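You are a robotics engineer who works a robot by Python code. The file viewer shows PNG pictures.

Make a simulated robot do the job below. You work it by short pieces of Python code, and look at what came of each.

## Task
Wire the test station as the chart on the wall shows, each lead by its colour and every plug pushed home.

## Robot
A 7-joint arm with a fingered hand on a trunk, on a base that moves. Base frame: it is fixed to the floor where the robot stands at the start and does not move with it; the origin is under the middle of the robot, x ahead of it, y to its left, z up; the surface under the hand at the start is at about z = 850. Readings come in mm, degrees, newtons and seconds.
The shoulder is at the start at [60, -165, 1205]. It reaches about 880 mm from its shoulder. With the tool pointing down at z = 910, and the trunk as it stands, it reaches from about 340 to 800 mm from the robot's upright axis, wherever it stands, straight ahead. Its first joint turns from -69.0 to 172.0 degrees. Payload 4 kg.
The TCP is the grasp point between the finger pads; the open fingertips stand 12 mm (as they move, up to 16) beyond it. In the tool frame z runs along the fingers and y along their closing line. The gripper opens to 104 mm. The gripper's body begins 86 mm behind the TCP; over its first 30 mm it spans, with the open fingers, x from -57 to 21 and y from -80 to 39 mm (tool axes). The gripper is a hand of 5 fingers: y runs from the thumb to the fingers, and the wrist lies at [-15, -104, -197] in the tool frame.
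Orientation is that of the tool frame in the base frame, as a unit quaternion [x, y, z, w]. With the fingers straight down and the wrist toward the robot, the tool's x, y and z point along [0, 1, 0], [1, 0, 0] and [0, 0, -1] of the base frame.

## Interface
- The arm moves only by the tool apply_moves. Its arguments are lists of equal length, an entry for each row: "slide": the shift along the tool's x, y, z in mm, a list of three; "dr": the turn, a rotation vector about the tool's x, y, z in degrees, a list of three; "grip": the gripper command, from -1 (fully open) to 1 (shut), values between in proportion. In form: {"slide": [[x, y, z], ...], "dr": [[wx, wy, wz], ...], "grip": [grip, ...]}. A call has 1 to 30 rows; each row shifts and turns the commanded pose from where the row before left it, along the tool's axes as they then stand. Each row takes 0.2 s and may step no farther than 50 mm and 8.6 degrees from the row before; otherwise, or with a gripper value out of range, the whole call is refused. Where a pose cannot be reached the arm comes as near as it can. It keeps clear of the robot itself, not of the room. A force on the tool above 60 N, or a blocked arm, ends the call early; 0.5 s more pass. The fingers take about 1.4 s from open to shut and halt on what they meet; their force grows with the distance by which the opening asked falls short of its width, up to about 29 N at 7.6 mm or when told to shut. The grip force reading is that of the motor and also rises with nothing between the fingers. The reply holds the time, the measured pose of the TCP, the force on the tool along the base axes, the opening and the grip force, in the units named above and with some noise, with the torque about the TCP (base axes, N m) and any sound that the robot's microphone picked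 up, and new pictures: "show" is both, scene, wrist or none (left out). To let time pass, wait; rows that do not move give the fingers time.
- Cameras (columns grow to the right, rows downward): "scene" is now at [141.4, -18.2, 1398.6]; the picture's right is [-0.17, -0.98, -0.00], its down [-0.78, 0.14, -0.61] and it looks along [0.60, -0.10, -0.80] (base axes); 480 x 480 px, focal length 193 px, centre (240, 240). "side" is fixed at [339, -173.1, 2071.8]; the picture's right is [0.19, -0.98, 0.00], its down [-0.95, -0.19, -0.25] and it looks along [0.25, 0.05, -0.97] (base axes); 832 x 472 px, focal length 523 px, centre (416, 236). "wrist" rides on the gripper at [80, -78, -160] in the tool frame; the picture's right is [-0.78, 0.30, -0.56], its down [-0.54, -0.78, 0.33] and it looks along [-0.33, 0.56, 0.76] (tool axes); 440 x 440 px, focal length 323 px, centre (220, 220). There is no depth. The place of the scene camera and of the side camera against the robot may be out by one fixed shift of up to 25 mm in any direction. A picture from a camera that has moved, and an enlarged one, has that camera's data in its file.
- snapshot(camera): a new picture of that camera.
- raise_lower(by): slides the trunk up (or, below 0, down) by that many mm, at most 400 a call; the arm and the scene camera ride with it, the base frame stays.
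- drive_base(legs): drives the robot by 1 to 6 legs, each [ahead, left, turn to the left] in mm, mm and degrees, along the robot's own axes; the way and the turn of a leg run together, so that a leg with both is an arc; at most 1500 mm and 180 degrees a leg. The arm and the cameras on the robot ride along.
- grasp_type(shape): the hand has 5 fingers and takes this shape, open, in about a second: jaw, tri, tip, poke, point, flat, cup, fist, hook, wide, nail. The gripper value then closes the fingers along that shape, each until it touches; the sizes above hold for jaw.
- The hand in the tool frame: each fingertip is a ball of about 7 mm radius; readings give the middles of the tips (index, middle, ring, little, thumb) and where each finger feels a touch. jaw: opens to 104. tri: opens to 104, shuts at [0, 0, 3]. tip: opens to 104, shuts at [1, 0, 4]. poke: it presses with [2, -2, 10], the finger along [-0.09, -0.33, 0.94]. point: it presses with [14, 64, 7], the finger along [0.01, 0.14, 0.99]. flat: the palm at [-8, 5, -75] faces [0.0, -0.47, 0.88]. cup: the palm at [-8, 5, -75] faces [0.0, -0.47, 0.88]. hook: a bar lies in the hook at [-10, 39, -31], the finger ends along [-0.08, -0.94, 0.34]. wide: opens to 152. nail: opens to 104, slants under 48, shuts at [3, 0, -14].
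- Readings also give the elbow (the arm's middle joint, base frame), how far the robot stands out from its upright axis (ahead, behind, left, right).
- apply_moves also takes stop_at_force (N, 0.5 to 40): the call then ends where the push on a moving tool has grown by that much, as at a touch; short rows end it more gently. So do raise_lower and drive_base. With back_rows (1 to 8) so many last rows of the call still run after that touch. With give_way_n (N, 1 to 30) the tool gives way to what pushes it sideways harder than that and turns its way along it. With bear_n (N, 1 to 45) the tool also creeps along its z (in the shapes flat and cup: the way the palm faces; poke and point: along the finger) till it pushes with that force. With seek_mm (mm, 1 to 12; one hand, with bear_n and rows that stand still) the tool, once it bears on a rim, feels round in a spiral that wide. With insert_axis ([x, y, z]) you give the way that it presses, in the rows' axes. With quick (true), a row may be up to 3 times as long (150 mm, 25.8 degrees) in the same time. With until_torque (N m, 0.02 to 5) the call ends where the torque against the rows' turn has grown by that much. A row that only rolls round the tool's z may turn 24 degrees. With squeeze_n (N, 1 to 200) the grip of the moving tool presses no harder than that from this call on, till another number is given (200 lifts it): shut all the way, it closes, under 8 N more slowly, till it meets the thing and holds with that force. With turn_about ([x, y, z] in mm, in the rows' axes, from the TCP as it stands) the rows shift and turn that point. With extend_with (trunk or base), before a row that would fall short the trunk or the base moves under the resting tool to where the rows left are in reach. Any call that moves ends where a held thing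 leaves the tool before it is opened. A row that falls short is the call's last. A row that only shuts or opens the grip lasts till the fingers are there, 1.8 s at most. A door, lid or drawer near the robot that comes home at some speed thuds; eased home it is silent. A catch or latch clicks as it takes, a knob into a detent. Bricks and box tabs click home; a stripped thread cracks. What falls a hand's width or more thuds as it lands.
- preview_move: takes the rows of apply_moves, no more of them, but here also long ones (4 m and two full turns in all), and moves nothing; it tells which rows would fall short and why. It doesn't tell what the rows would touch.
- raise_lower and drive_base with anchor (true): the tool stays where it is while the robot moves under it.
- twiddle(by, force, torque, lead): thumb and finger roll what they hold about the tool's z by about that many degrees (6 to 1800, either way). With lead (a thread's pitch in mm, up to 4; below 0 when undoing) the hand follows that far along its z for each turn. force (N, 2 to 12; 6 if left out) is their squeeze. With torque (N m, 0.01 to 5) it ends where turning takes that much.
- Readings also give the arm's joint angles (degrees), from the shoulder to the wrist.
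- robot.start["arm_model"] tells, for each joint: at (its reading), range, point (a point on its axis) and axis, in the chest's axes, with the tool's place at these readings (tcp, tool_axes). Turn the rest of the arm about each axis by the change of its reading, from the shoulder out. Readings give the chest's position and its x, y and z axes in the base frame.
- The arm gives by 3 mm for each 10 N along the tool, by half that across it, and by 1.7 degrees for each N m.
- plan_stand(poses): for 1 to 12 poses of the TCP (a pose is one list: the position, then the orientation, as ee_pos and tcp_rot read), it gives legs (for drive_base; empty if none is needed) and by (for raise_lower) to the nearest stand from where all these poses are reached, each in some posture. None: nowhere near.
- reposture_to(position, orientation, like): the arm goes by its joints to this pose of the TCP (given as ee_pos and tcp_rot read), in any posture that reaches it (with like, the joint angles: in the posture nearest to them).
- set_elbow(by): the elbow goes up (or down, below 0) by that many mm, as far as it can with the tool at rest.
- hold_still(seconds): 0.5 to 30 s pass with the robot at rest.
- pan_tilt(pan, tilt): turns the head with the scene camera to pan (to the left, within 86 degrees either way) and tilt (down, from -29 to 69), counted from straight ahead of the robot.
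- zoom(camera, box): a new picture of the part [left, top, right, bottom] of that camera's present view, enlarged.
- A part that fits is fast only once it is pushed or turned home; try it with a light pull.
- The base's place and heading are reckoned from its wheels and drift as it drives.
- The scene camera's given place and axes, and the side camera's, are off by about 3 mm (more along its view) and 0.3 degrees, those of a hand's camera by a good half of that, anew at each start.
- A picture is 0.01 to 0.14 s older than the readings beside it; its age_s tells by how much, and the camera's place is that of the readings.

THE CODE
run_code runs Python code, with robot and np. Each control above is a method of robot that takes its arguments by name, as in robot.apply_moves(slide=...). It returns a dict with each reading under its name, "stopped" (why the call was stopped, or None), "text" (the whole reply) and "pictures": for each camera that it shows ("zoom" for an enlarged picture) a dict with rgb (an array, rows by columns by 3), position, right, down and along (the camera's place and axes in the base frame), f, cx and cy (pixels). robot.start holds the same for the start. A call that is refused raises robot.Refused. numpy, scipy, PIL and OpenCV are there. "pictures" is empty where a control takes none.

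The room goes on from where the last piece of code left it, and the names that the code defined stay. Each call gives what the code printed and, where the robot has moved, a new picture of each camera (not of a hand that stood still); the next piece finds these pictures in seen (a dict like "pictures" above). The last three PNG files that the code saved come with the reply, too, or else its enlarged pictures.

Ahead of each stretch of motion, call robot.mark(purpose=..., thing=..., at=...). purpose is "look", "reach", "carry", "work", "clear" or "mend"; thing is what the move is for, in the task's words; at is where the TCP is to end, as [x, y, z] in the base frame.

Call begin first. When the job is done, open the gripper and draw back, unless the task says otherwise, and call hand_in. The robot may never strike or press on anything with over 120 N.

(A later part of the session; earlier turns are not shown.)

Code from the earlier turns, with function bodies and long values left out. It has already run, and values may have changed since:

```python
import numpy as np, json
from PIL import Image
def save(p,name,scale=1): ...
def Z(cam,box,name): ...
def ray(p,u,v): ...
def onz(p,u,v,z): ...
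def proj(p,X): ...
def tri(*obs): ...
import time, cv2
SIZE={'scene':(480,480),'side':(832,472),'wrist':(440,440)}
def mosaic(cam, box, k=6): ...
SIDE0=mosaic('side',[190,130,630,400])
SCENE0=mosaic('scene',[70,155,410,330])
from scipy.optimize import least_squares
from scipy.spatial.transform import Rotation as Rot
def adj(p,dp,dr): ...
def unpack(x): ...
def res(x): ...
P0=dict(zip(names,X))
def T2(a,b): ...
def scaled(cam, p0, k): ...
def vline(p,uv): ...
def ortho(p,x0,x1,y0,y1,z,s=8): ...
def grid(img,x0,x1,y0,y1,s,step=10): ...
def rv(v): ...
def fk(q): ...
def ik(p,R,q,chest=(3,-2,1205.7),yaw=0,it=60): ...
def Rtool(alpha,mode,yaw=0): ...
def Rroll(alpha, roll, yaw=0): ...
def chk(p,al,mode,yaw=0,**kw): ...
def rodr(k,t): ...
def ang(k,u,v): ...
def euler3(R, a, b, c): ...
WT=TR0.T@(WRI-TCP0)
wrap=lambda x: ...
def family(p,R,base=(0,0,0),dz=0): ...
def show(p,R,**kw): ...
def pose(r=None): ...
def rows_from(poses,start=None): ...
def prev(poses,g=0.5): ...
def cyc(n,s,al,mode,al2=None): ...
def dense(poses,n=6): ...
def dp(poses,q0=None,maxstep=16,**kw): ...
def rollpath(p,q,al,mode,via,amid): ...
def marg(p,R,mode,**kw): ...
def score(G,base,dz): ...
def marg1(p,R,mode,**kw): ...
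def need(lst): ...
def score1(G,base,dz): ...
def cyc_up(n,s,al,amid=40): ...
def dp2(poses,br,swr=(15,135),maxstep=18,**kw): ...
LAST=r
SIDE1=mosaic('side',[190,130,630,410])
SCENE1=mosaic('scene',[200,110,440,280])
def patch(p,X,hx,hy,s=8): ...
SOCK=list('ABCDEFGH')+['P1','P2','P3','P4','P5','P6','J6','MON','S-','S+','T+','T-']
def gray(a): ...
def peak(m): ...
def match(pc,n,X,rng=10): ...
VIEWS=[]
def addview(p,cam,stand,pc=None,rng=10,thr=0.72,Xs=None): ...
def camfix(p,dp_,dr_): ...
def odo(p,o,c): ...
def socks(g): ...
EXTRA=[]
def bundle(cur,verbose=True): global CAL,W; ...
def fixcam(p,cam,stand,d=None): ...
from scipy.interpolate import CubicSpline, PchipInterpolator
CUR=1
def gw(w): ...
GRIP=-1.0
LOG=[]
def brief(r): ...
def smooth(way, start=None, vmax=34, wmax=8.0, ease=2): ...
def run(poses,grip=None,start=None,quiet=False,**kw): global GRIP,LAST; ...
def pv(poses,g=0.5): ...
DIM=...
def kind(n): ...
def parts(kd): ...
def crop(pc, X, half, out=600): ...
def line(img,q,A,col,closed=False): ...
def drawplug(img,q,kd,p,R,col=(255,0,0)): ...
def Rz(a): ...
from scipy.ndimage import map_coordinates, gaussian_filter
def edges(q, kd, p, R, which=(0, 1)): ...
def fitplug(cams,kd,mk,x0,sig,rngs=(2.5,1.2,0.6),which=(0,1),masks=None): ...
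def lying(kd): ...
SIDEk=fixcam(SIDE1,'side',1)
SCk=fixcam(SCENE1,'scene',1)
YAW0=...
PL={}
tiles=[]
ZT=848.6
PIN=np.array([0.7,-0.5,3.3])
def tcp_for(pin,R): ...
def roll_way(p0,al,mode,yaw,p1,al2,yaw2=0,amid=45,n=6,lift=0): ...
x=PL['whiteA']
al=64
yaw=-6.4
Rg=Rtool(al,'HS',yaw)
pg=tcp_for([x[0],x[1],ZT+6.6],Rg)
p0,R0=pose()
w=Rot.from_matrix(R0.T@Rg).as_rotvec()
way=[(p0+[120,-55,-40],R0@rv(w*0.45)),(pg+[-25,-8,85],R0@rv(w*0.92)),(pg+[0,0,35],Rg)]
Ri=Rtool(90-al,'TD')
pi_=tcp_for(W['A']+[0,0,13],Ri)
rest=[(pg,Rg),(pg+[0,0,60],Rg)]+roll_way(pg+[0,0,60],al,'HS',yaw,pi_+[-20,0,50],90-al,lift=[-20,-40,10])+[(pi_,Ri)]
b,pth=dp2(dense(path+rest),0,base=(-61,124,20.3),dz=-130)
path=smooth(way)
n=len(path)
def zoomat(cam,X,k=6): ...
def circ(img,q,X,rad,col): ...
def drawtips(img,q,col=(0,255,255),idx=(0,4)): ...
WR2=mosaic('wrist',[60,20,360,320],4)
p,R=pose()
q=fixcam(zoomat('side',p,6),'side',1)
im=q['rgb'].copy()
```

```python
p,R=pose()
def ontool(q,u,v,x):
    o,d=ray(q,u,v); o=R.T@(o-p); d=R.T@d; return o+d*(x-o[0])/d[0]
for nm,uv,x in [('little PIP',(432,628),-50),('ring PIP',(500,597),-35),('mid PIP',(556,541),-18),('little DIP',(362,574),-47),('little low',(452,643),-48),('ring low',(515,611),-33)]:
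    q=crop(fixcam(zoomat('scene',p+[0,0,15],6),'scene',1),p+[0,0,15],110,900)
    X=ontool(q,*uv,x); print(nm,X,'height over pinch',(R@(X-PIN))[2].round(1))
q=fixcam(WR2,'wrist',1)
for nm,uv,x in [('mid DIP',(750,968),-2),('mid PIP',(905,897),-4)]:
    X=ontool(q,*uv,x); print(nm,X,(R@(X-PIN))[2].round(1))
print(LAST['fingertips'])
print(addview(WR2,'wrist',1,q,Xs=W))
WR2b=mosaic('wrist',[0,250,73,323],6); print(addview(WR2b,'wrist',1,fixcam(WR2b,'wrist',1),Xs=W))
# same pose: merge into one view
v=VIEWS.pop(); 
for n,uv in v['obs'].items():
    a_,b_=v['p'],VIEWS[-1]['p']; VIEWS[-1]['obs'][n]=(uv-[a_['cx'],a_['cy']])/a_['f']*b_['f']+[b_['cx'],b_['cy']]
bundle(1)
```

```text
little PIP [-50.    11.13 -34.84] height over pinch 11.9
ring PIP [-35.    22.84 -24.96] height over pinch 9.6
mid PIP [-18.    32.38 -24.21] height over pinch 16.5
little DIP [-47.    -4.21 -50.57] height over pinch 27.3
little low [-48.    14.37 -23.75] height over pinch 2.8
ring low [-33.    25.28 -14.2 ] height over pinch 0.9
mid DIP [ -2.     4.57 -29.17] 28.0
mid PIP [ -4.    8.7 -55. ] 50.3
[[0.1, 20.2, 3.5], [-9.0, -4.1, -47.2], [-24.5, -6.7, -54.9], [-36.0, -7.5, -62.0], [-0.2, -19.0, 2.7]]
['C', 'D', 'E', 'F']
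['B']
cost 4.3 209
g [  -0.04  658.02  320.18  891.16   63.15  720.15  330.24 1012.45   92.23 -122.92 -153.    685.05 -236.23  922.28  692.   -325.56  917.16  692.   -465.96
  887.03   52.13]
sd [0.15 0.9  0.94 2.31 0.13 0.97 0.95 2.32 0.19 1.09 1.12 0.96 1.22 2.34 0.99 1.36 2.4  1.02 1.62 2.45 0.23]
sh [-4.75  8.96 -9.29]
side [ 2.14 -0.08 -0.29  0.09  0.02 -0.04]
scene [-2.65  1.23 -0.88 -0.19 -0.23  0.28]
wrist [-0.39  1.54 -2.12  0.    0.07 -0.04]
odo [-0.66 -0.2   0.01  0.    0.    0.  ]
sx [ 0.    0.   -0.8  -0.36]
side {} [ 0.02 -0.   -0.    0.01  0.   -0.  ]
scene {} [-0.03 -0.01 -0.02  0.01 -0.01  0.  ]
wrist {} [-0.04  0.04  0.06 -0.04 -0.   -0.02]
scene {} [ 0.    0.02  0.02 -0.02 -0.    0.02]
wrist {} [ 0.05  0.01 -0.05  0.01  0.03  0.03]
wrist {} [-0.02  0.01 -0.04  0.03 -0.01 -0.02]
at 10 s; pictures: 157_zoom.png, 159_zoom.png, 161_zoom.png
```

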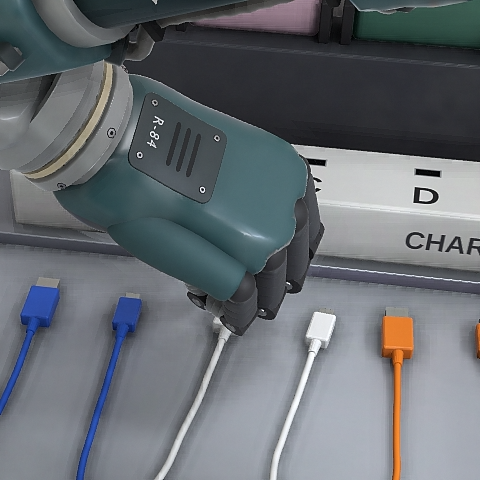

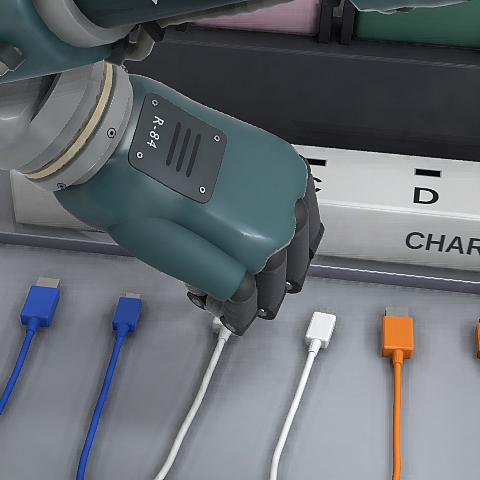

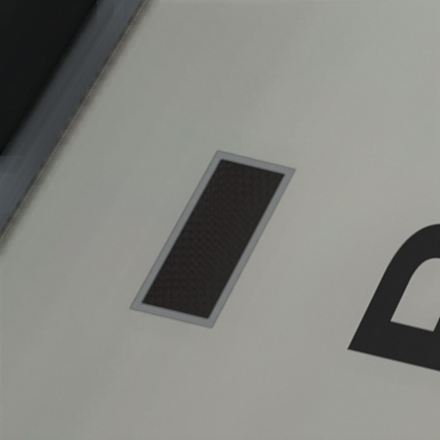

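```python
SIDEk=fixcam(SIDE1,'side',1); SCk=fixcam(SCENE1,'scene',1); SC0k=fixcam(SCENE0,'scene',0); W2k=fixcam(WR2,'wrist',1)
DIM['A'].update(L=25.6,W=15.4,T=7.6); DIM['C'].update(L=21.7,W=11.5,T=6.6)
tiles=[]
for n in ['orangeC','greenA','greenC','yellowA']:
    kd=kind(n); mk=lambda x:(np.array([x[0],x[1],x[3]]),Rz(x[2]))
    x,fr,Qs=fitplug([SIDEk,SC0k,W2k],kd,mk,[PL[n][0]-3,PL[n][1]-0.8,PL[n][2],853],np.array([5,5,10,5]))
    print(n,x,fr)
    for c in (W2k,SC0k):
        q=crop(c,mk(x)[0]+[4,0,0],25,400); im=q['rgb'].copy(); drawplug(im,q,kd,*mk(x)); tiles.append(im)
Image.fromarray(np.vstack([np.hstack(tiles[0::2]),np.hstack(tiles[1::2])])).save('a.png')
q=fixcam(zoomat('wrist',pose()[0]+pose()[1]@[0,20,3.5]),'wrist',1); im=cv2.resize(q['rgb'],None,fx=2,fy=2,interpolation=cv2.INTER_CUBIC); q2=dict(q,f=q['f']*2,cx=q['cx']*2,cy=q['cy']*2); drawtips(im,q2); Image.fromarray(im).save('b.png')
```

```text
orangeC [571.94  88.11   4.06 850.09] 0.872791519434629
greenA [573.89  54.79  -4.58 850.26] 0.8356940509915014
greenC [571.6    6.51  -4.53 849.68] 0.6216216216216216
yellowA [559.6  -74.11 -12.25 850.35] 0.7872340425531915
at 10 s; pictures: a.png, b.png
```

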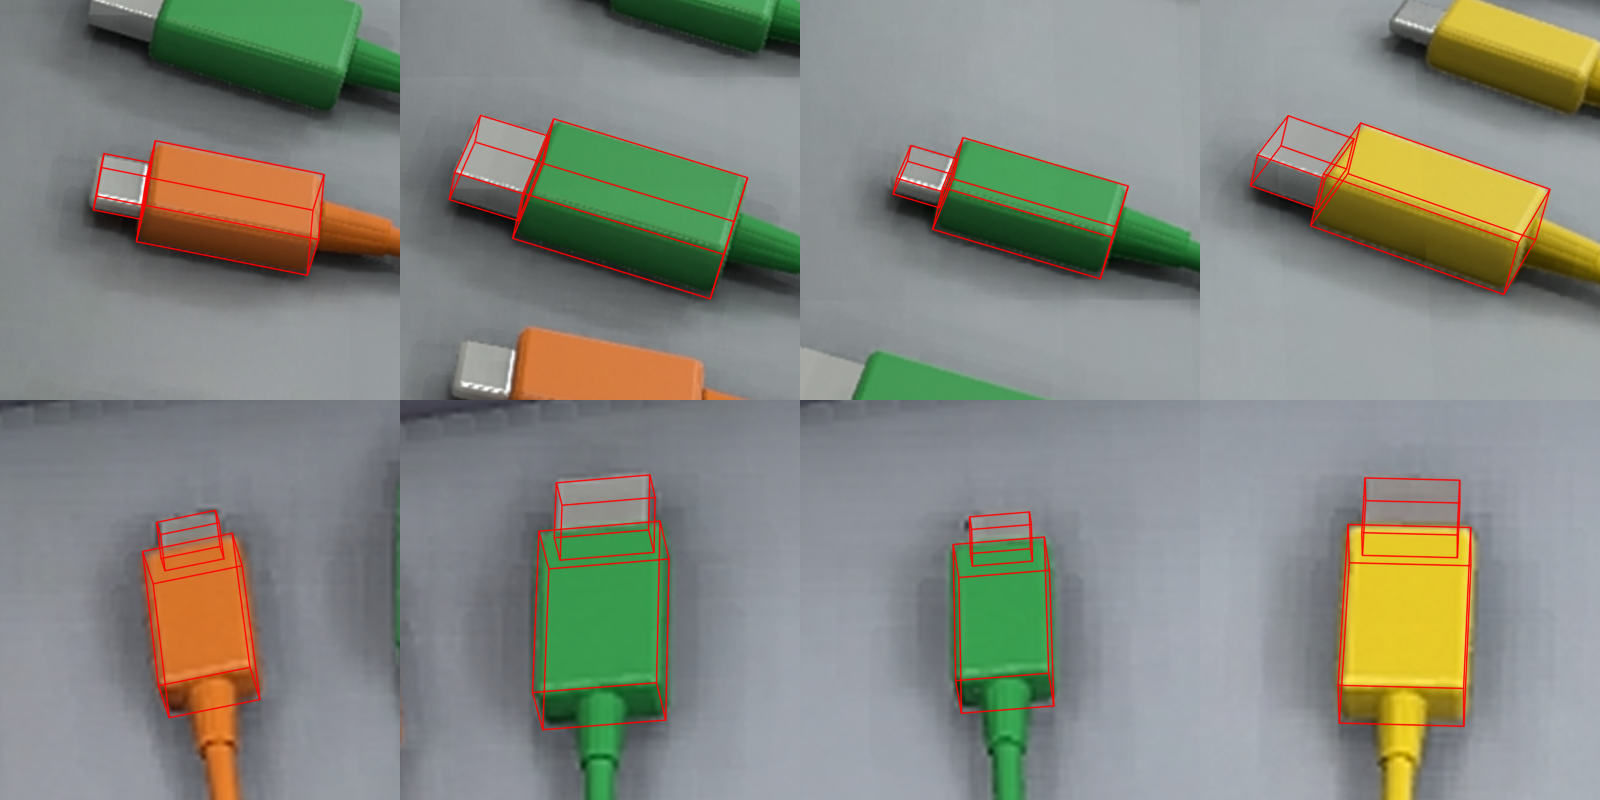

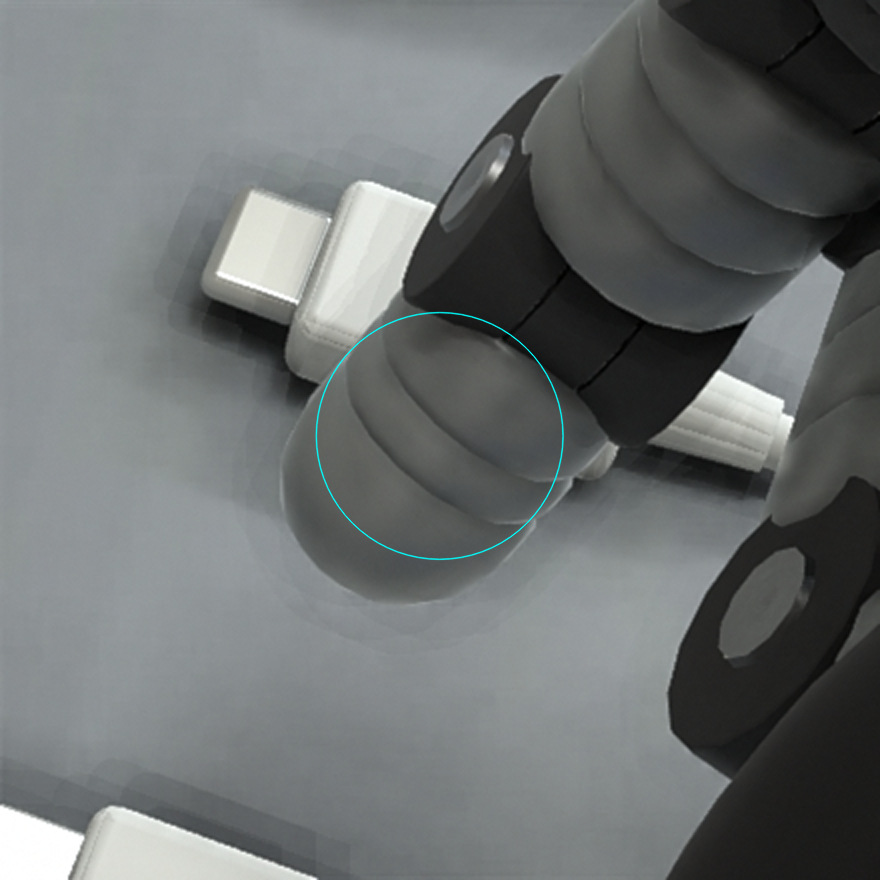

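```python
ZT=846.4
for n in YAW0:
    kd=kind(n); x,fr,Qs=fitplug([SIDEk,SC0k,SCk][:3 if PL[n][1]>-250 and n!='blueA' else 2],kd,lying(kd),[PL[n][0]-2.2,PL[n][1]-0.2,PL[n][2]],np.array([5,5,10])); PL[n]=x
print({n:x.round(1).tolist() for n,x in PL.items()})
x=PL['whiteA']; yaw=(x[2]+PL['whiteC'][2])/2
PIN=np.array([0.3,0.2,3.2])
Rg=Rtool(64,'HS',yaw); pg=tcp_for([x[0],x[1],ZT+6.6],Rg); print(pg,yaw)
r=run([(pg+[0,0,20],Rg),(pg+[0,0,12],Rg),(pg+[0,0,7],Rg)]+[(pg+[0,0,z],Rg) for z in np.arange(5.5,-5,-1.2)],stop_at_force=2)
p,R=pose(); print('tip z',[(p+R@np.array(LAST['fingertips'][i])).round(1) for i in (0,4)])
def wview(name='a.png',X=None,half=45,k=3):
    p,R=pose(); X=p+R@PIN if X is None else X
    c=fixcam(zoomat('wrist',X,k),'wrist',CUR); q=crop(c,X,half,900); return c,q
c,q=wview(); im=q['rgb'].copy(); drawtips(im,q); drawplug(im,q,'A',*lying('A')(PL['whiteA'])); Image.fromarray(im).save('a.png')
```

```text
{'blueA': [559.3, 329.9, 0.3], 'blueC': [561.3, 281.9, 0.3], 'whiteA': [570.3, 225.1, -7.2], 'whiteC': [566.3, 176.9, -6.9], 'orangeA': [566.8, 135.9, 4.4], 'orangeC': [572.1, 88.1, 3.9], 'greenA': [574.0, 54.8, -4.3], 'greenC': [571.7, 6.6, -4.4], 'yellowA': [559.7, -74.2, -12.2], 'yellowC': [551.4, -121.8, -12.0], 'purpleA': [556.0, -162.1, -19.2], 'purpleC': [541.7, -208.2, -19.2], 'black1': [563.8, -248.0, -0.1], 'black2': [563.9, -296.2, -0.1], 'pink1': [568.9, -364.9, -2.5], 'pink2': [566.7, -413.0, -2.7], 'red1': [556.8, -489.3, -2.7], 'red2': [554.9, -537.5, -2.7]}
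[568.63 225.47 855.74] -7.043739105628271
t 11.4 p [568.0, 225.2, 862.9] F [0.2, -1.0, -0.1] T [-0.02, 0.0, 0.01] w 27.5 ff 0.0 q [106, 11, -124, 74, -92, 101, 2] el [375, 60, 1156]
   > joints allow a turn about the tool's z of: [180.0, -160.0]
   > stopped in row 5: the force on the tool changed by as much as was asked; the commanded pose now lies on the row's line, as far along as the tool got
   tips [0.1, 20.2, 3.5] [0.0, -21.3, 3.1]
   err [-0.63 -0.27 11.26] [0.32 0.05 0.06]
tip z [array([567.2, 205. , 859.7]), array([571.9, 246.2, 860.2])]
at 11 s; pictures: scene, wrist, side, a.png
```

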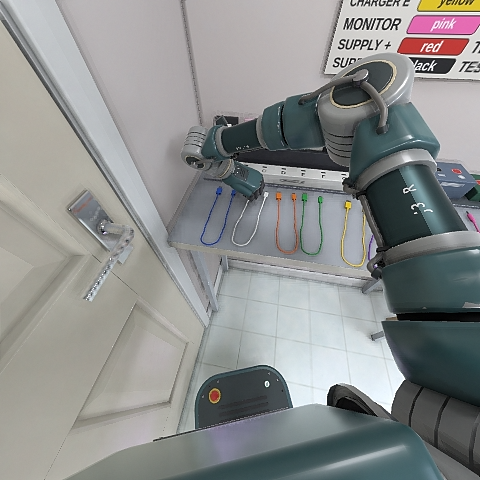

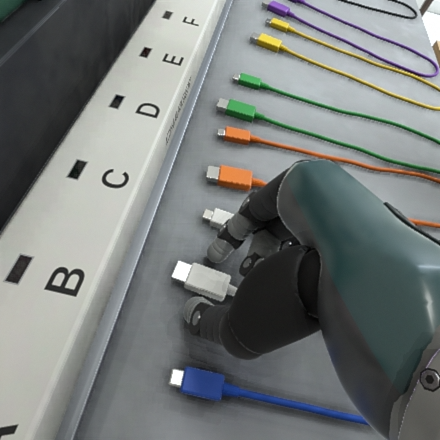

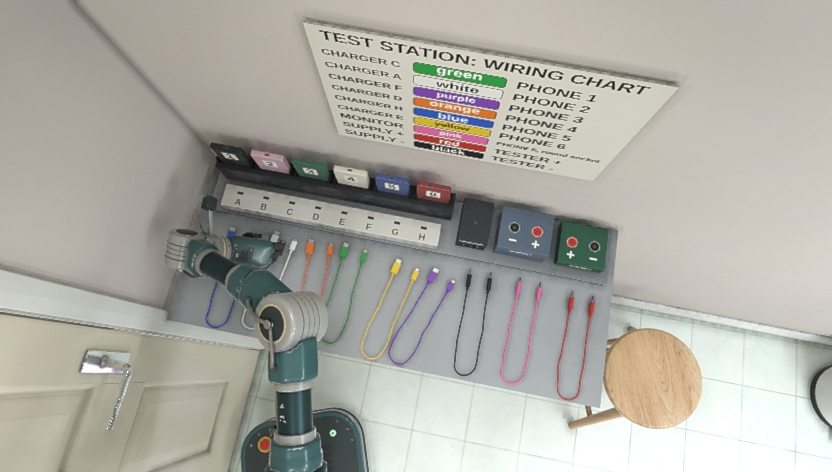

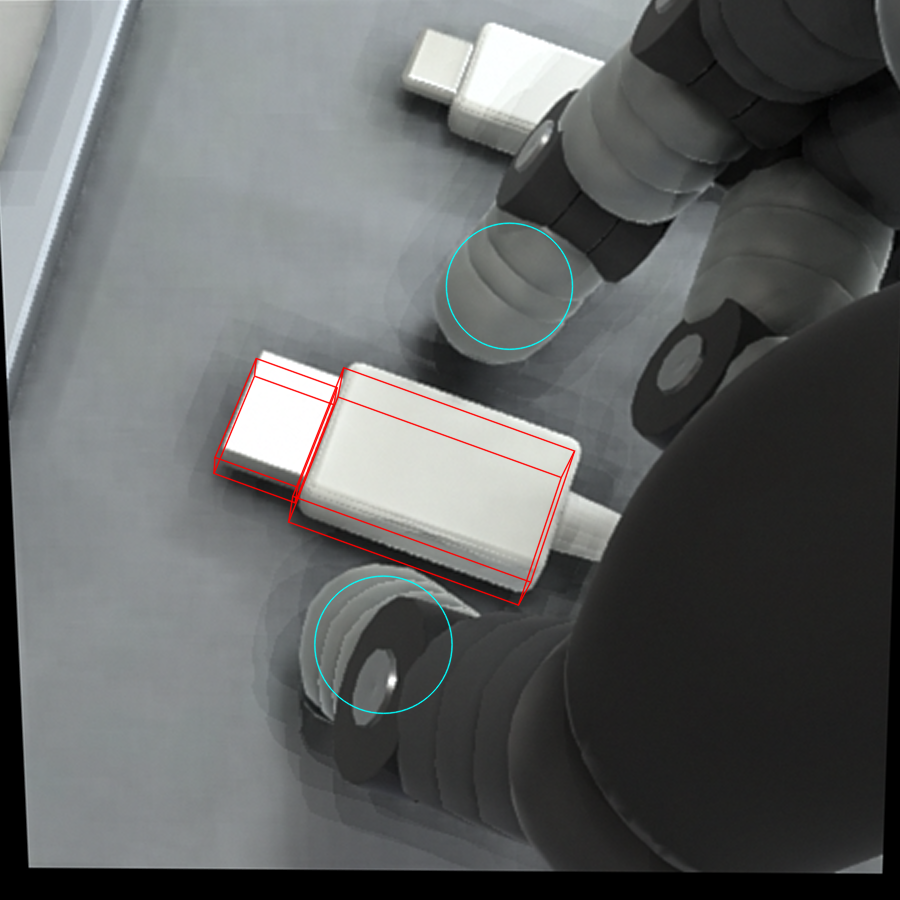

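```python
def wristview(add=True,k=4,thr=0.8):
    # enlarged looks at each socket in sight of the wrist camera; merged into one view
    s=robot.snapshot(camera='wrist')['pictures']['wrist']; c=fixcam(s,'wrist',CUR); obs={}
    ref={k_:v for k_,v in s.items() if k_!='rgb'}; ref.update(f=s['f']*4,cx=s['cx']*4,cy=s['cy']*4)
    for n in SOCK:
        if n in USED: continue
        d=W[n]-c['position']
        if d@c['along']<60 or -d[2]/np.linalg.norm(d)<0.2: continue
        u,v=proj(c,W[n])
        if not(8<u<432 and 8<v<432): continue
        z=zoomat('wrist',W[n],k); uv,sc=match(fixcam(z,'wrist',CUR),n,W[n],4)
        if uv is not None and sc>thr: obs[n]=(uv-[z['cx'],z['cy']])/z['f']*ref['f']+[ref['cx'],ref['cy']]
    if add and obs: VIEWS.append(dict(p=ref,cam='wrist',stand=CUR,obs=obs))
    return list(obs)
USED=set()
print(wristview())
EXTRA.append(lambda d,X:(d['g'][3]-44.9-850.2)/0.7)
bundle(1); ZT=CAL['g'][3]-44.9
SIDEk=fixcam(SIDE1,'side',1); SCk=fixcam(SCENE1,'scene',1); SC0k=fixcam(SCENE0,'scene',0)
def refit_all(dx=0,dy=0):
    for n in YAW0:
        kd=kind(n); x,fr,Qs=fitplug([SIDEk,SC0k,SCk][:3 if PL[n][1]>-250 and n!='blueA' else 2],kd,lying(kd),[PL[n][0]+dx,PL[n][1]+dy,PL[n][2]],np.array([5,5,10])); PL[n]=x
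refit_all(); print(PL['whiteA'],ZT)
c,q=wview(); im=q['rgb'].copy(); drawtips(im,q); drawplug(im,q,'A',*lying('A')(PL['whiteA'])); Image.fromarray(im).save('a.png')
x,fr,Qs=fitplug([c],'A',lying('A'),PL['whiteA'],np.array([5,5,10])); print(x,fr)
```

```text
['B', 'C', 'D', 'E', 'F']
cost 7.8 226
g [  -0.04  657.02  320.62  894.79   63.13  719.11  330.67 1016.06   92.21 -122.36 -152.42  684.04 -235.63  925.9   690.99 -324.94  920.79  690.99 -465.3
  890.68   52.11]
sd [0.14 0.68 0.8  0.69 0.11 0.75 0.81 0.77 0.17 0.92 0.96 0.76 1.05 0.81 0.78 1.18 0.94 0.82 1.42 1.03 0.23]
sh [-5.51  9.69 -6.11]
side [ 2.04  0.04 -0.4   0.1   0.02 -0.04]
scene [-2.66  1.14 -1.07 -0.18 -0.23  0.28]
wrist [ 0.66  0.59 -5.47  0.    0.08 -0.03]
odo [-0.8  -0.44  0.01  0.    0.    0.  ]
sx [ 0.   0.  -0.9 -0.6]
side {} [ 0.02  0.   -0.    0.01  0.   -0.  ]
scene {} [-0.03 -0.01 -0.02  0.01 -0.02  0.  ]
wrist {} [-0.04  0.04  0.06 -0.04 -0.01 -0.02]
scene {} [ 0.    0.02  0.01 -0.02  0.    0.01]
wrist {} [ 0.05 -0.   -0.03  0.01  0.03  0.03]
wrist {} [ 0.15 -0.24  0.16  0.06  0.02 -0.02]
wrist {} [-0.14  0.22 -0.26 -0.03 -0.03  0.01]
[569.31 225.57  -7.18] 849.8910090364815
[568.97 224.7   -6.93] 0.9253731343283582
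at 11 s; pictures: a.png
```

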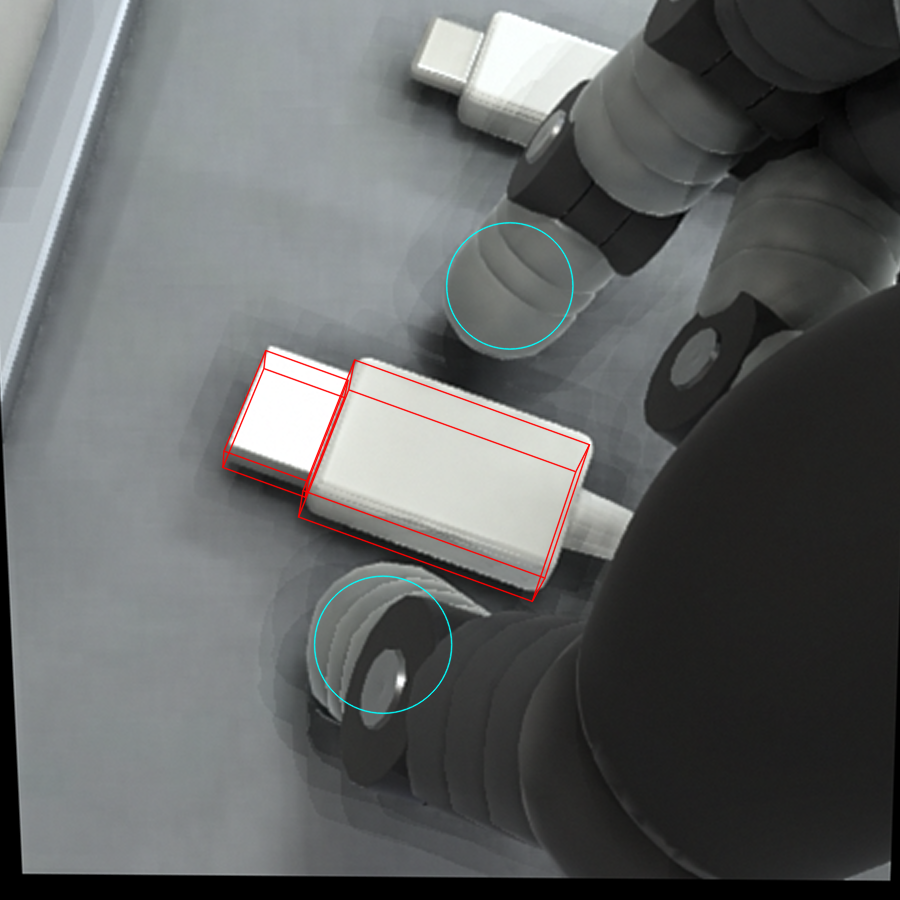

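```python
p,R=pose()
for nm,uv,x in [('idx DIP',(552,133),7.5),('idx ball',(509,293),0.3),('thumb IP',(385,690),8),('thumb ball',(378,632),0),('thumb nail corner',(308,704),4),('nail other',(338,724),4)]:
    X=ontool(q,*uv,x); print(nm,X,(p+R@X))
c6=fixcam(zoomat('wrist',p+R@[0,-22,0],6),'wrist',1); save(c6,'a.png',2)
c6=fixcam(zoomat('side',p,6),'side',1); save(crop(c6,p,50,800),'b.png')
c6=fixcam(zoomat('scene',p,6),'scene',1); save(crop(c6,p,70,800),'c.png')
```

```text
idx DIP [ 7.5  30.07 -9.21] [567.04 194.96 874.3 ]
idx ball [ 0.3  18.94  2.69] [567.13 206.23 860.51]
thumb IP [  8.   -31.91 -16.99] [571.64 256.8  881.86]
thumb ball [  0.   -19.67   5.15] [572.63 244.47 858.37]
thumb nail corner [  4.   -29.09   5.81] [577.63 253.35 859.58]
nail other [  4.   -31.86  -2.  ] [574.58 256.48 866.62]
at 11 s; pictures: a.png, b.png, c.png
```

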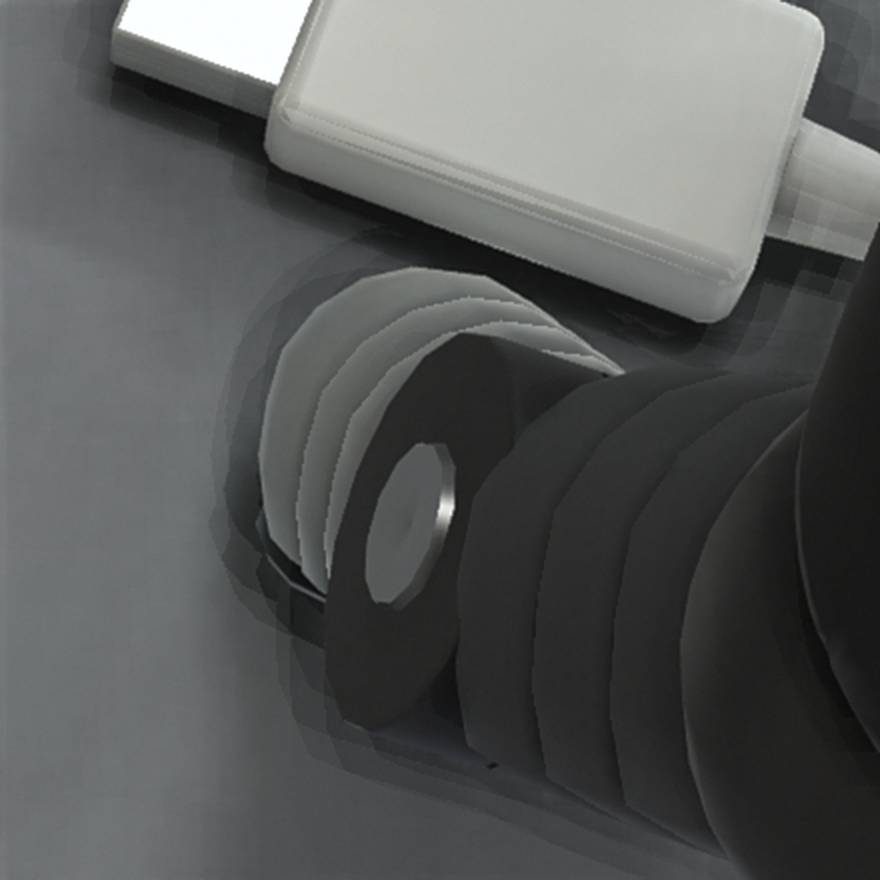

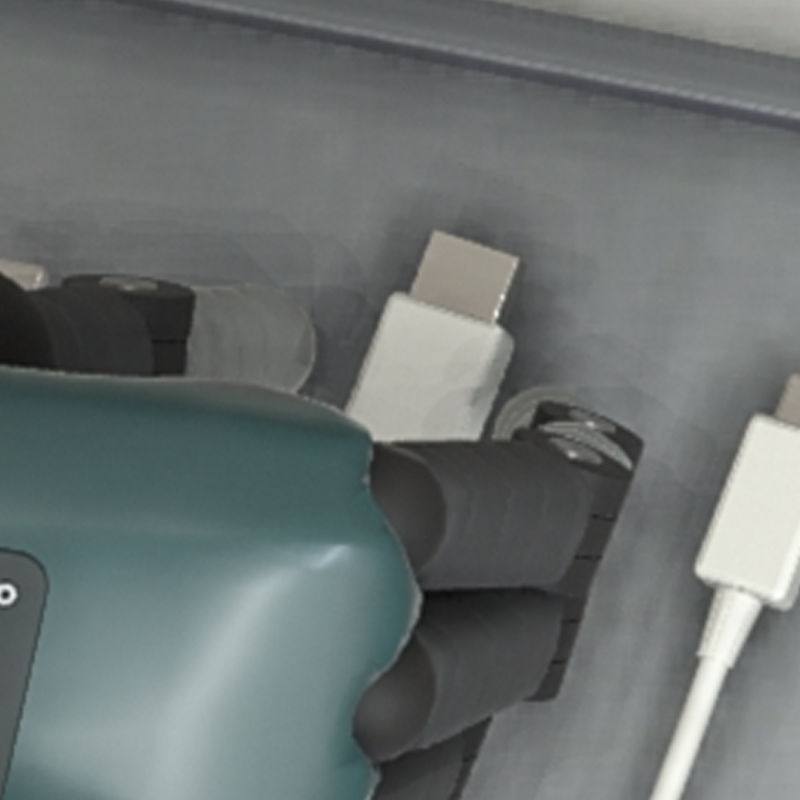

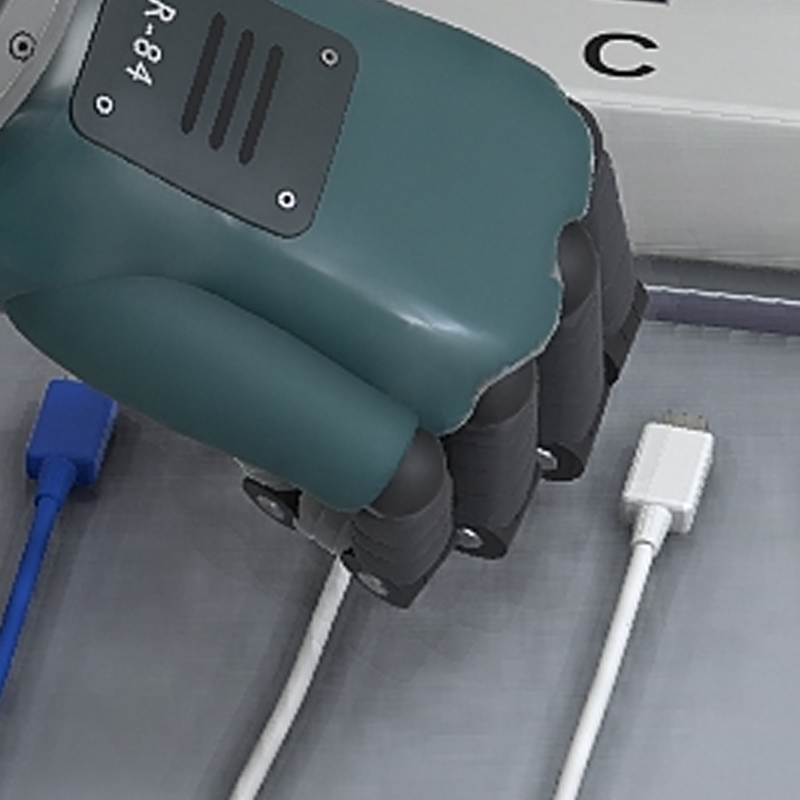

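```python
p,R=pose()
r=run([(p+[0.5,-0.3,-1.0],Rg),(p+[0.7,-0.4,-1.8],Rg),(p+[0.7,-0.4,-1.8],Rg),(p+[0.7,-0.4,-1.8],Rg)])
def hold(n=1,grip=None,**kw):
    return run([pose()]*n,grip=grip,**kw)
r=hold(1,grip=1,squeeze_n=14)
c,q=wview(); im=q['rgb'].copy(); drawtips(im,q); Image.fromarray(im).save('a.png')
x,fr,Qs=fitplug([c],'A',lying('A'),PL['whiteA'],np.array([5,5,10])); print(x,fr)
```

```text
t 12.6 p [567.1, 225.0, 863.4] F [-0.8, -0.3, 4.8] T [0.09, 0.01, 0.01] w 25.4 ff 0.0 q [106, 10, -124, 73, -92, 102, 2] el [378, 62, 1157]
   > mean force: [-0.62, 0.15, 3.19]
   > touch: [-, -, -, -, [-5.5, -22.0, 12.0]]
   > joints allow a turn about the tool's z of: [180.0, -160.0]
   tips [0.1, 20.2, 3.5] [1.3, -19.8, 3.1]
   err [-1.6  0.2  2.3] [-0.18 -0.03  0.18]
t 14.1 p [567.4, 225.3, 863.7] F [0.6, 1.0, 4.7] T [0.01, -0.02, 0.01] w 11.8 ff 4.8 q [106, 10, -124, 73, -92, 102, 2] el [373, 66, 1153]
   > mean force: [-0.12, 1.09, 3.98]
   > touch: [[-0.1, 8.6, 5.9], -, -, -, [0.2, -6.8, 6.1]]
   > joints allow a turn about the tool's z of: [180.0, -160.0]
   tips [2.1, 11.8, 2.4] [1.7, -11.7, 3.2]
   err [0.3 0.3 0.3] [ 0.12 -0.26 -0.09]
[568.87 226.39  -6.18] 0.9263157894736842
at 14 s; pictures: scene, wrist, side, a.png
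```

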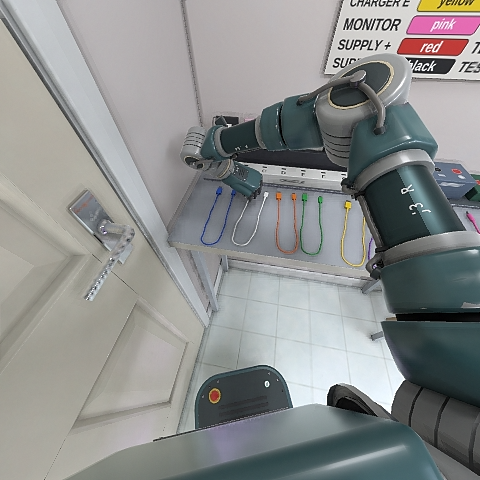

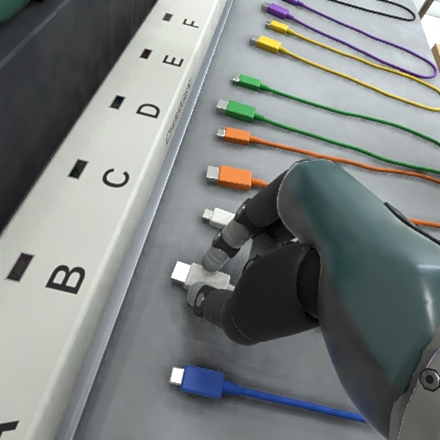

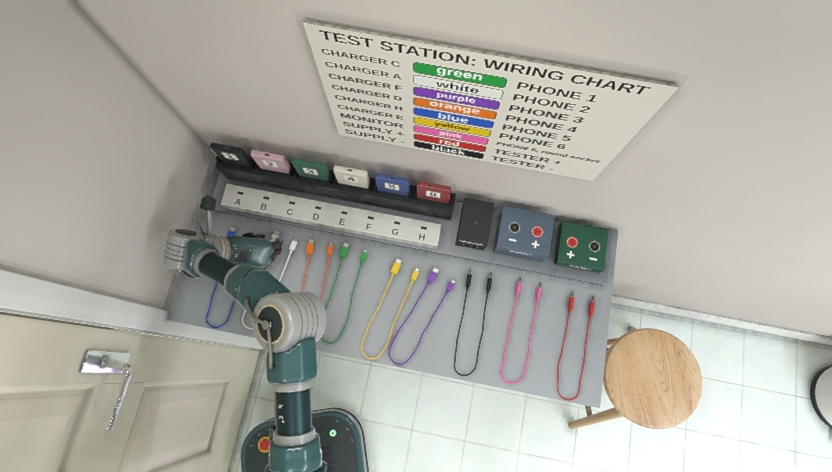

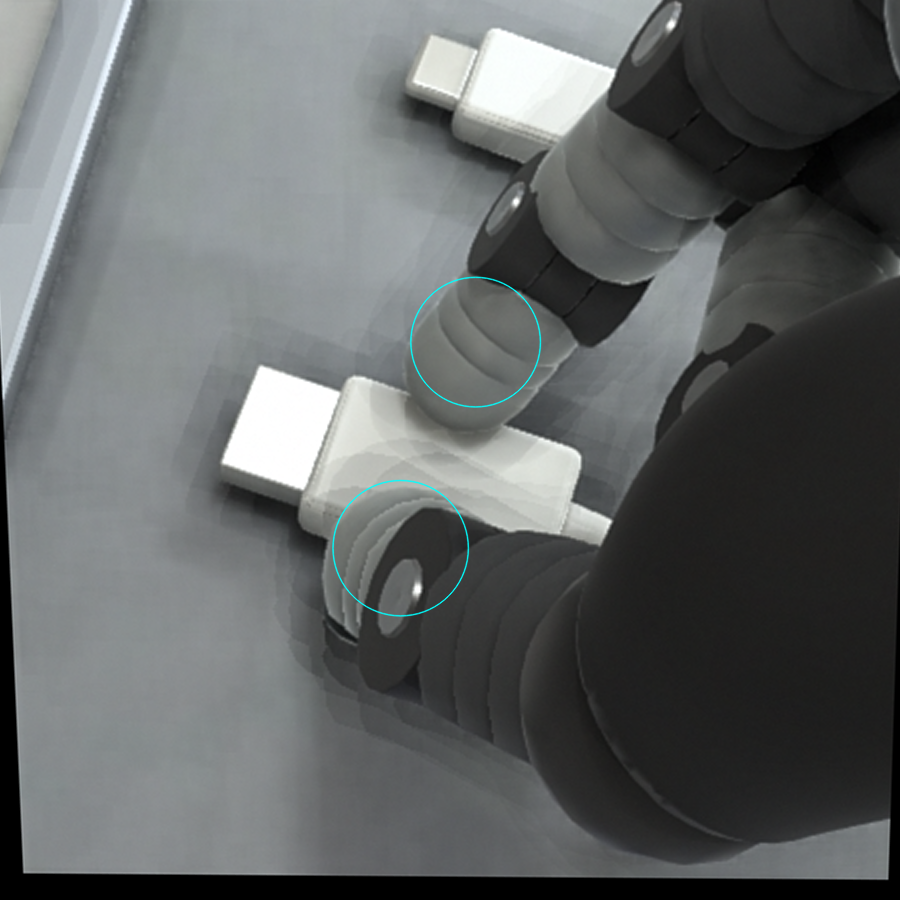

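```python
robot.mark(purpose='mend',thing='white lead, large plug',at=[569,225,880])
r=hold(1,grip=gw(24),quiet=True)
p,R=pose(); R74=Rtool(75,'HS',-6.3)
r=run(smooth([(p+[0,0,10],R),(p+[1,0,24],R74)],ease=1),quiet=True)
r=robot.grasp_type(shape='nail'); LAST=r; GRIP=-1; brief(r)
r=hold(1,grip=gw(26)); print(r['fingertips'])
c,q=wview(half=55); im=q['rgb'].copy(); drawtips(im,q); Image.fromarray(im).save('a.png')
p,R=pose()
c6=fixcam(zoomat('side',p,6),'side',1); save(crop(c6,p,60,800),'b.png')
c6=fixcam(zoomat('scene',p,6),'scene',1); save(crop(c6,p,80,800),'c.png')
```

```text
t 18.0 p [568.5, 225.1, 886.2] F [0.4, 0.7, -0.6] T [-0.02, -0.01, 0.01] w 101.2 ff 0.1 q [106, 11, -121, 66, -86, 105, -11] el [374, 57, 1159]
   tips [0.0, 56.8, 4.1] [0.0, -58.3, 1.6]
t 20.5 p [568.5, 225.1, 886.1] F [-0.3, 0.5, 0.3] T [0.01, 0.01, 0.0] w 26.2 ff 0.0 q [106, 11, -121, 66, -86, 105, -11] el [374, 57, 1159]
   > mean force: [0.04, 0.06, 0.04]
   > joints allow a turn about the tool's z of: [190.0, -150.0]
   tips [2.6, 19.8, -13.8] [1.6, -21.2, -14.1]
   err [ 0.   0.  -0.1] [0. 0. 0.]
[[2.6, 19.8, -13.8], [-7.5, -3.6, -48.0], [-24.5, -7.2, -56.6], [-35.7, -7.6, -61.9], [1.6, -21.2, -14.1]]
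at 21 s; pictures: scene, wrist, side, a.png, b.png, c.png
```

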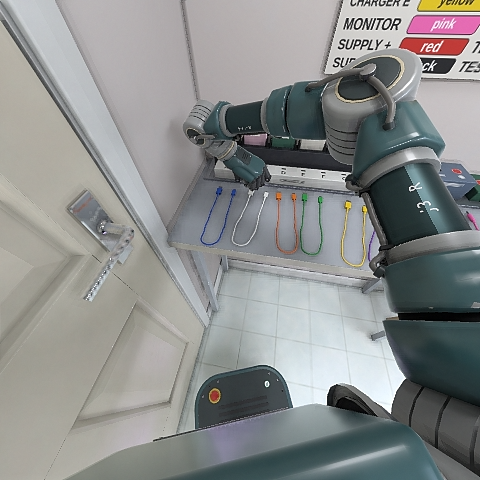

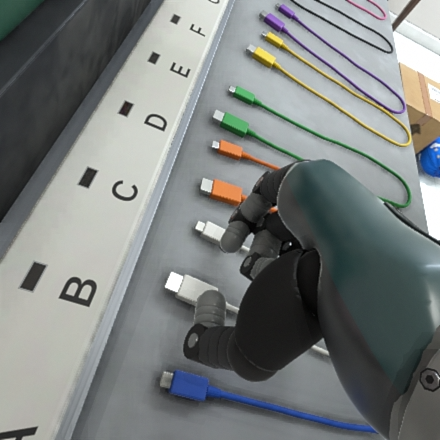

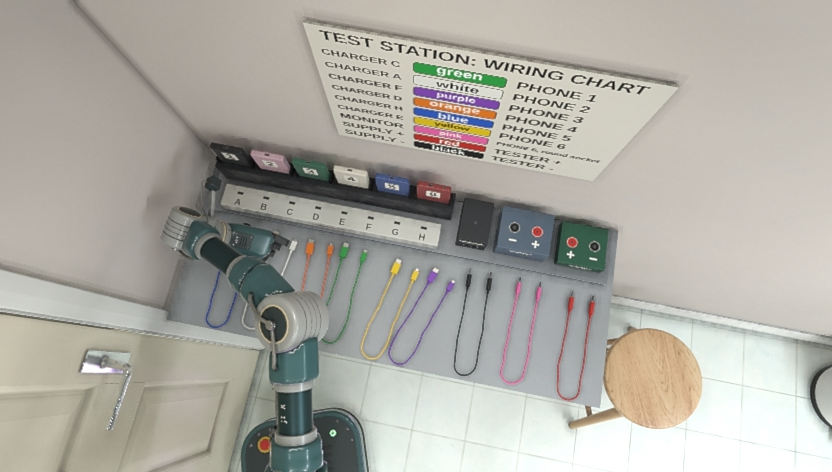

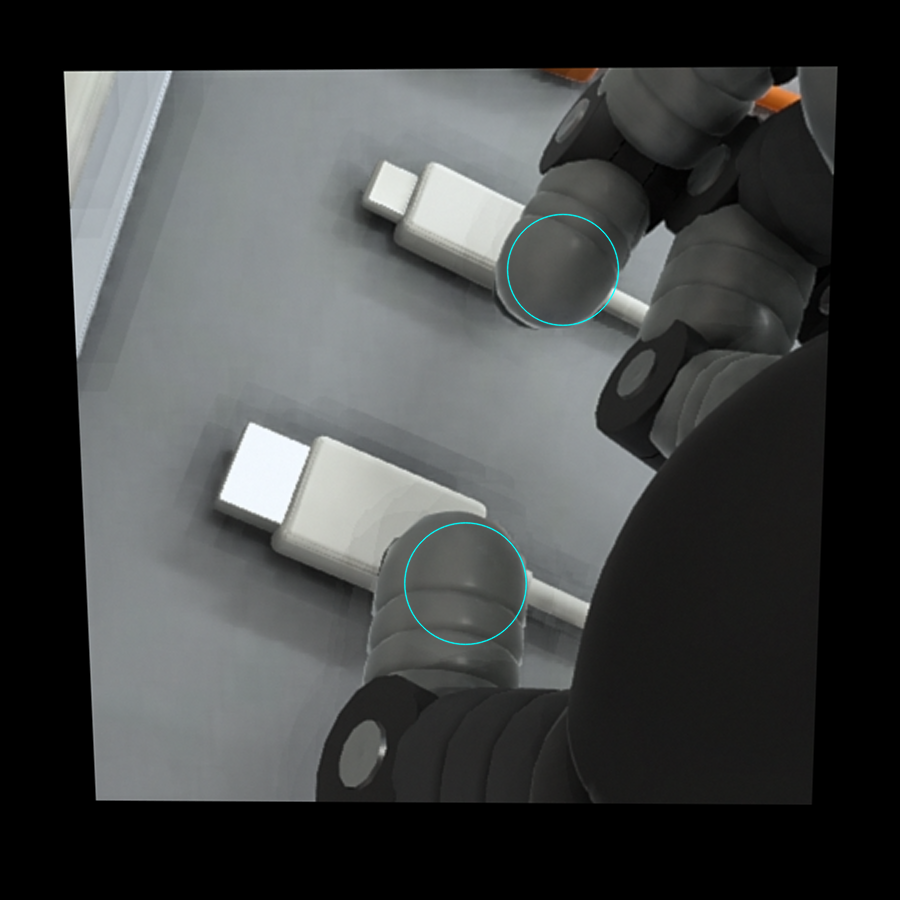

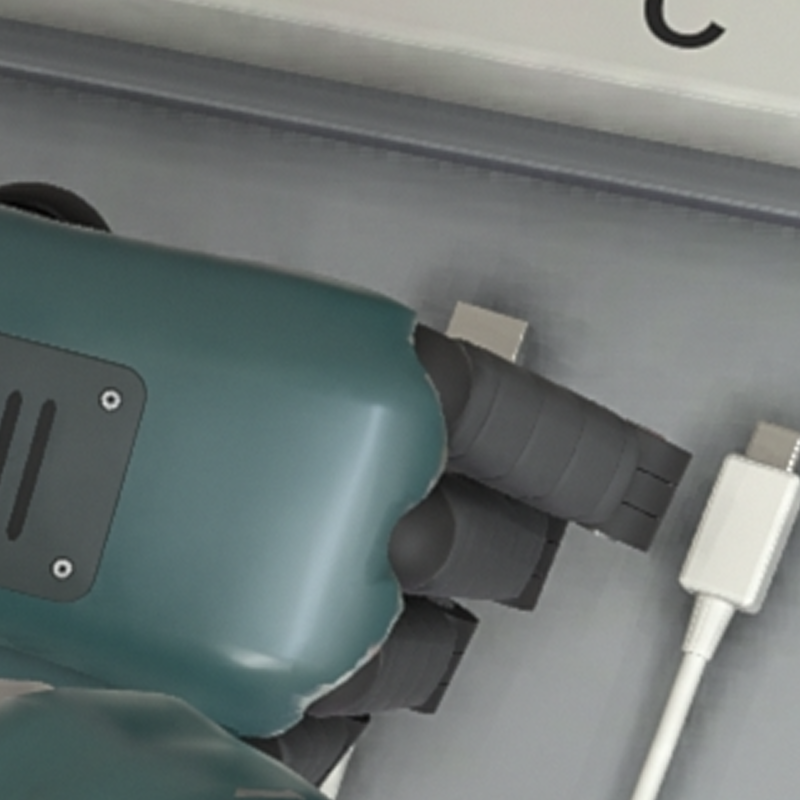

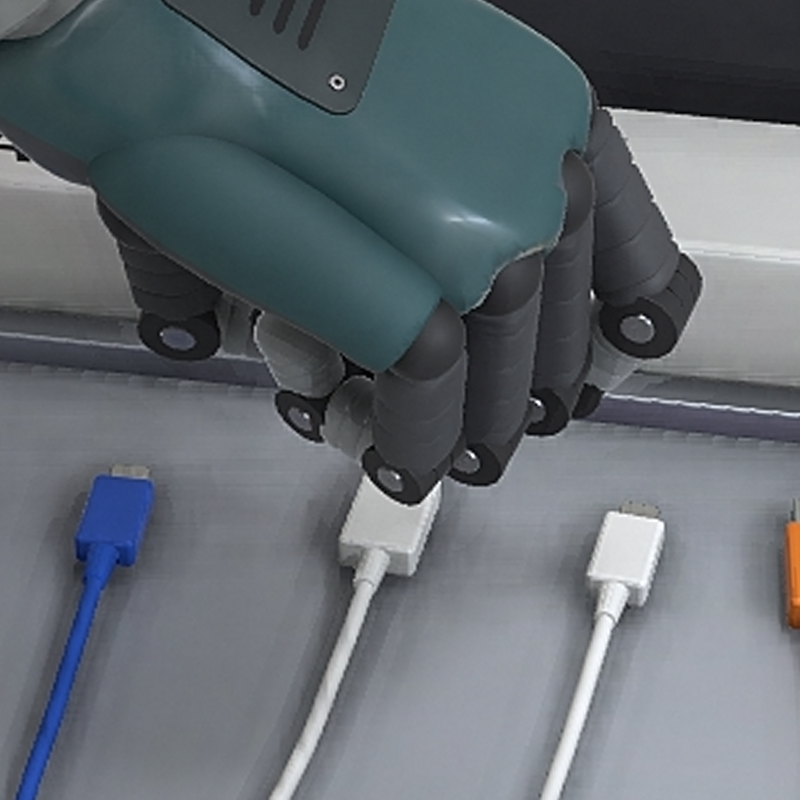

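```python
p,R=pose()
for nm,uv,x in [('idx DIP',(570,123),10),('idx ball',(558,268),2.6),('thumb IP',(362,753),10),('thumb ball',(457,578),1.6),('idx nail',(512,318),7),('thumb nail',(384,552),7),('mid DIP',(636,372),-1),('mid PIP',(707,170),-3)]:
    X=ontool(q,*uv,x); print(nm,X,(p+R@X))
qs=crop(c6,p,80,800)
for nm,uv,x in [('thumb IP',(178,338),-7),('thumb IP low',(180,360),-7),('idx PIP',(636,327),-5),('idx DIP low',(585,420),-5),('mid PIP',(537,410),-18),('mid low',(545,437),-18),('ring PIP',(468,462),-35),('ring low',(485,487),-33),('little PIP',(392,478),-50),('little low',(412,505),-48)]:
    X=ontool(qs,*uv,x); print('s',nm,X,(p+R@X))
```

```text
idx DIP [ 10.    35.13 -17.44] [569.75 189.57 905.44]
idx ball [  2.6   20.54 -12.45] [565.53 204.73 898.75]
thumb IP [ 10.   -44.69 -20.8 ] [577.7  268.98 908.88]
thumb ball [  1.6  -20.18 -11.81] [569.23 245.29 897.97]
idx nail [  7.    10.18 -14.13] [570.47 214.6  901.53]
thumb nail [  7.   -18.3   -3.33] [576.39 242.62 891.16]
mid DIP [ -1.     3.02 -30.28] [559.43 223.   915.09]
mid PIP [ -3.    32.19 -28.75] [554.68 194.18 913.02]
s thumb IP [ -7.   -42.77 -16.6 ] [562.24 268.79 900.43]
s thumb IP low [ -7.   -42.99  -9.7 ] [564.04 268.83 893.77]
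s idx PIP [ -5.    47.92 -40.92] [547.9  179.08 924.23]
s idx DIP low [ -5.    38.65 -10.36] [556.77 187.49 894.72]
s mid PIP [-18.    31.94 -27.7 ] [540.58 196.01 908.14]
s mid low [-18.    33.51 -19.87] [542.42 194.25 900.57]
s ring PIP [-35.    22.66 -30.69] [524.51 207.14 906.66]
s ring low [-33.    25.3  -21.19] [528.58 204.05 897.99]
s little PIP [-50.    12.36 -42.2 ] [508.29 219.28 913.94]
s little low [-48.    15.26 -32.31] [512.43 215.93 904.89]
at 21 s; pictures: none, as the robot has not moved
```

```python
S0k=fixcam(SIDE0,'side',0); p_s=np.array(robot.start['ee_pos']); R_s=Rot.from_quat(robot.start['tcp_rot']).as_matrix()
for uv in [(66,972),(80,1012),(100,1032),(160,932),(180,965),(130,980),(287,1040),(415,1015),(400,1130)]:
    print(uv,[(R_s.T@(onz(S0k,uv[0]/0.7,uv[1]/0.7,z)-p_s)).round(1) for z in (1370,1385,1400)])
p,R=pose(); X=p+R@[83,-83,-167]
def cross(im,q,X,col=(255,0,0),s=3):
    for e in np.eye(3): line(im,q,[X-e*s,X+e*s],col)
out=[]
for cam in ('side','scene'):
    q=crop(fixcam(zoomat(cam,X,6),cam,1),X,60,700); im=q['rgb'].copy()
    for xx,col in ((80,(0,255,0)),(100,(255,0,0))):
        line(im,q,[p+R@[xx,a_,b_] for a_,b_ in [(-100,-185),(-65,-185),(-65,-150),(-100,-150)]],col,True)
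    cross(im,q,p+R@[80,-78,-160],(255,255,0)); out.append(im)
Image.fromarray(np.hstack(out)).save('a.png')
```

```text
(66, 972) [array([ 109.9,  -88.1, -157.7]), array([ 104.1,  -87.3, -172.7]), array([  98.3,  -86.5, -187.7])]
(80, 1012) [array([ 102.2,  -98.8, -157.7]), array([  96.5,  -97.8, -172.7]), array([  90.9,  -96.7, -187.7])]
(100, 1032) [array([  94.4, -103.3, -157.7]), array([  89. , -102.2, -172.7]), array([  83.5, -101.1, -187.7])]
(160, 932) [array([  84.9,  -70.9, -157.8]), array([  79.6,  -70.5, -172.8]), array([  74.4,  -70.1, -187.8])]
(180, 965) [array([  76. ,  -79.3, -157.8]), array([  70.9,  -78.7, -172.8]), array([  65.9,  -78.1, -187.8])]
(130, 980) [array([  89.8,  -86.6, -157.8]), array([  84.5,  -85.9, -172.8]), array([  79.1,  -85.1, -187.8])]
(287, 1040) [array([  37.6,  -94.6, -157.8]), array([  33.4,  -93.6, -172.8]), array([  29.2,  -92.7, -187.8])]
(415, 1015) [array([   1.1,  -79.8, -157.9]), array([  -2.4,  -79.2, -172.9]), array([  -5.8,  -78.6, -187.9])]
(400, 1130) [array([  -3. , -113.4, -157.8]), array([  -6.4, -112. , -172.9]), array([  -9.7, -110.7, -187.9])]
at 21 s; pictures: a.png
```

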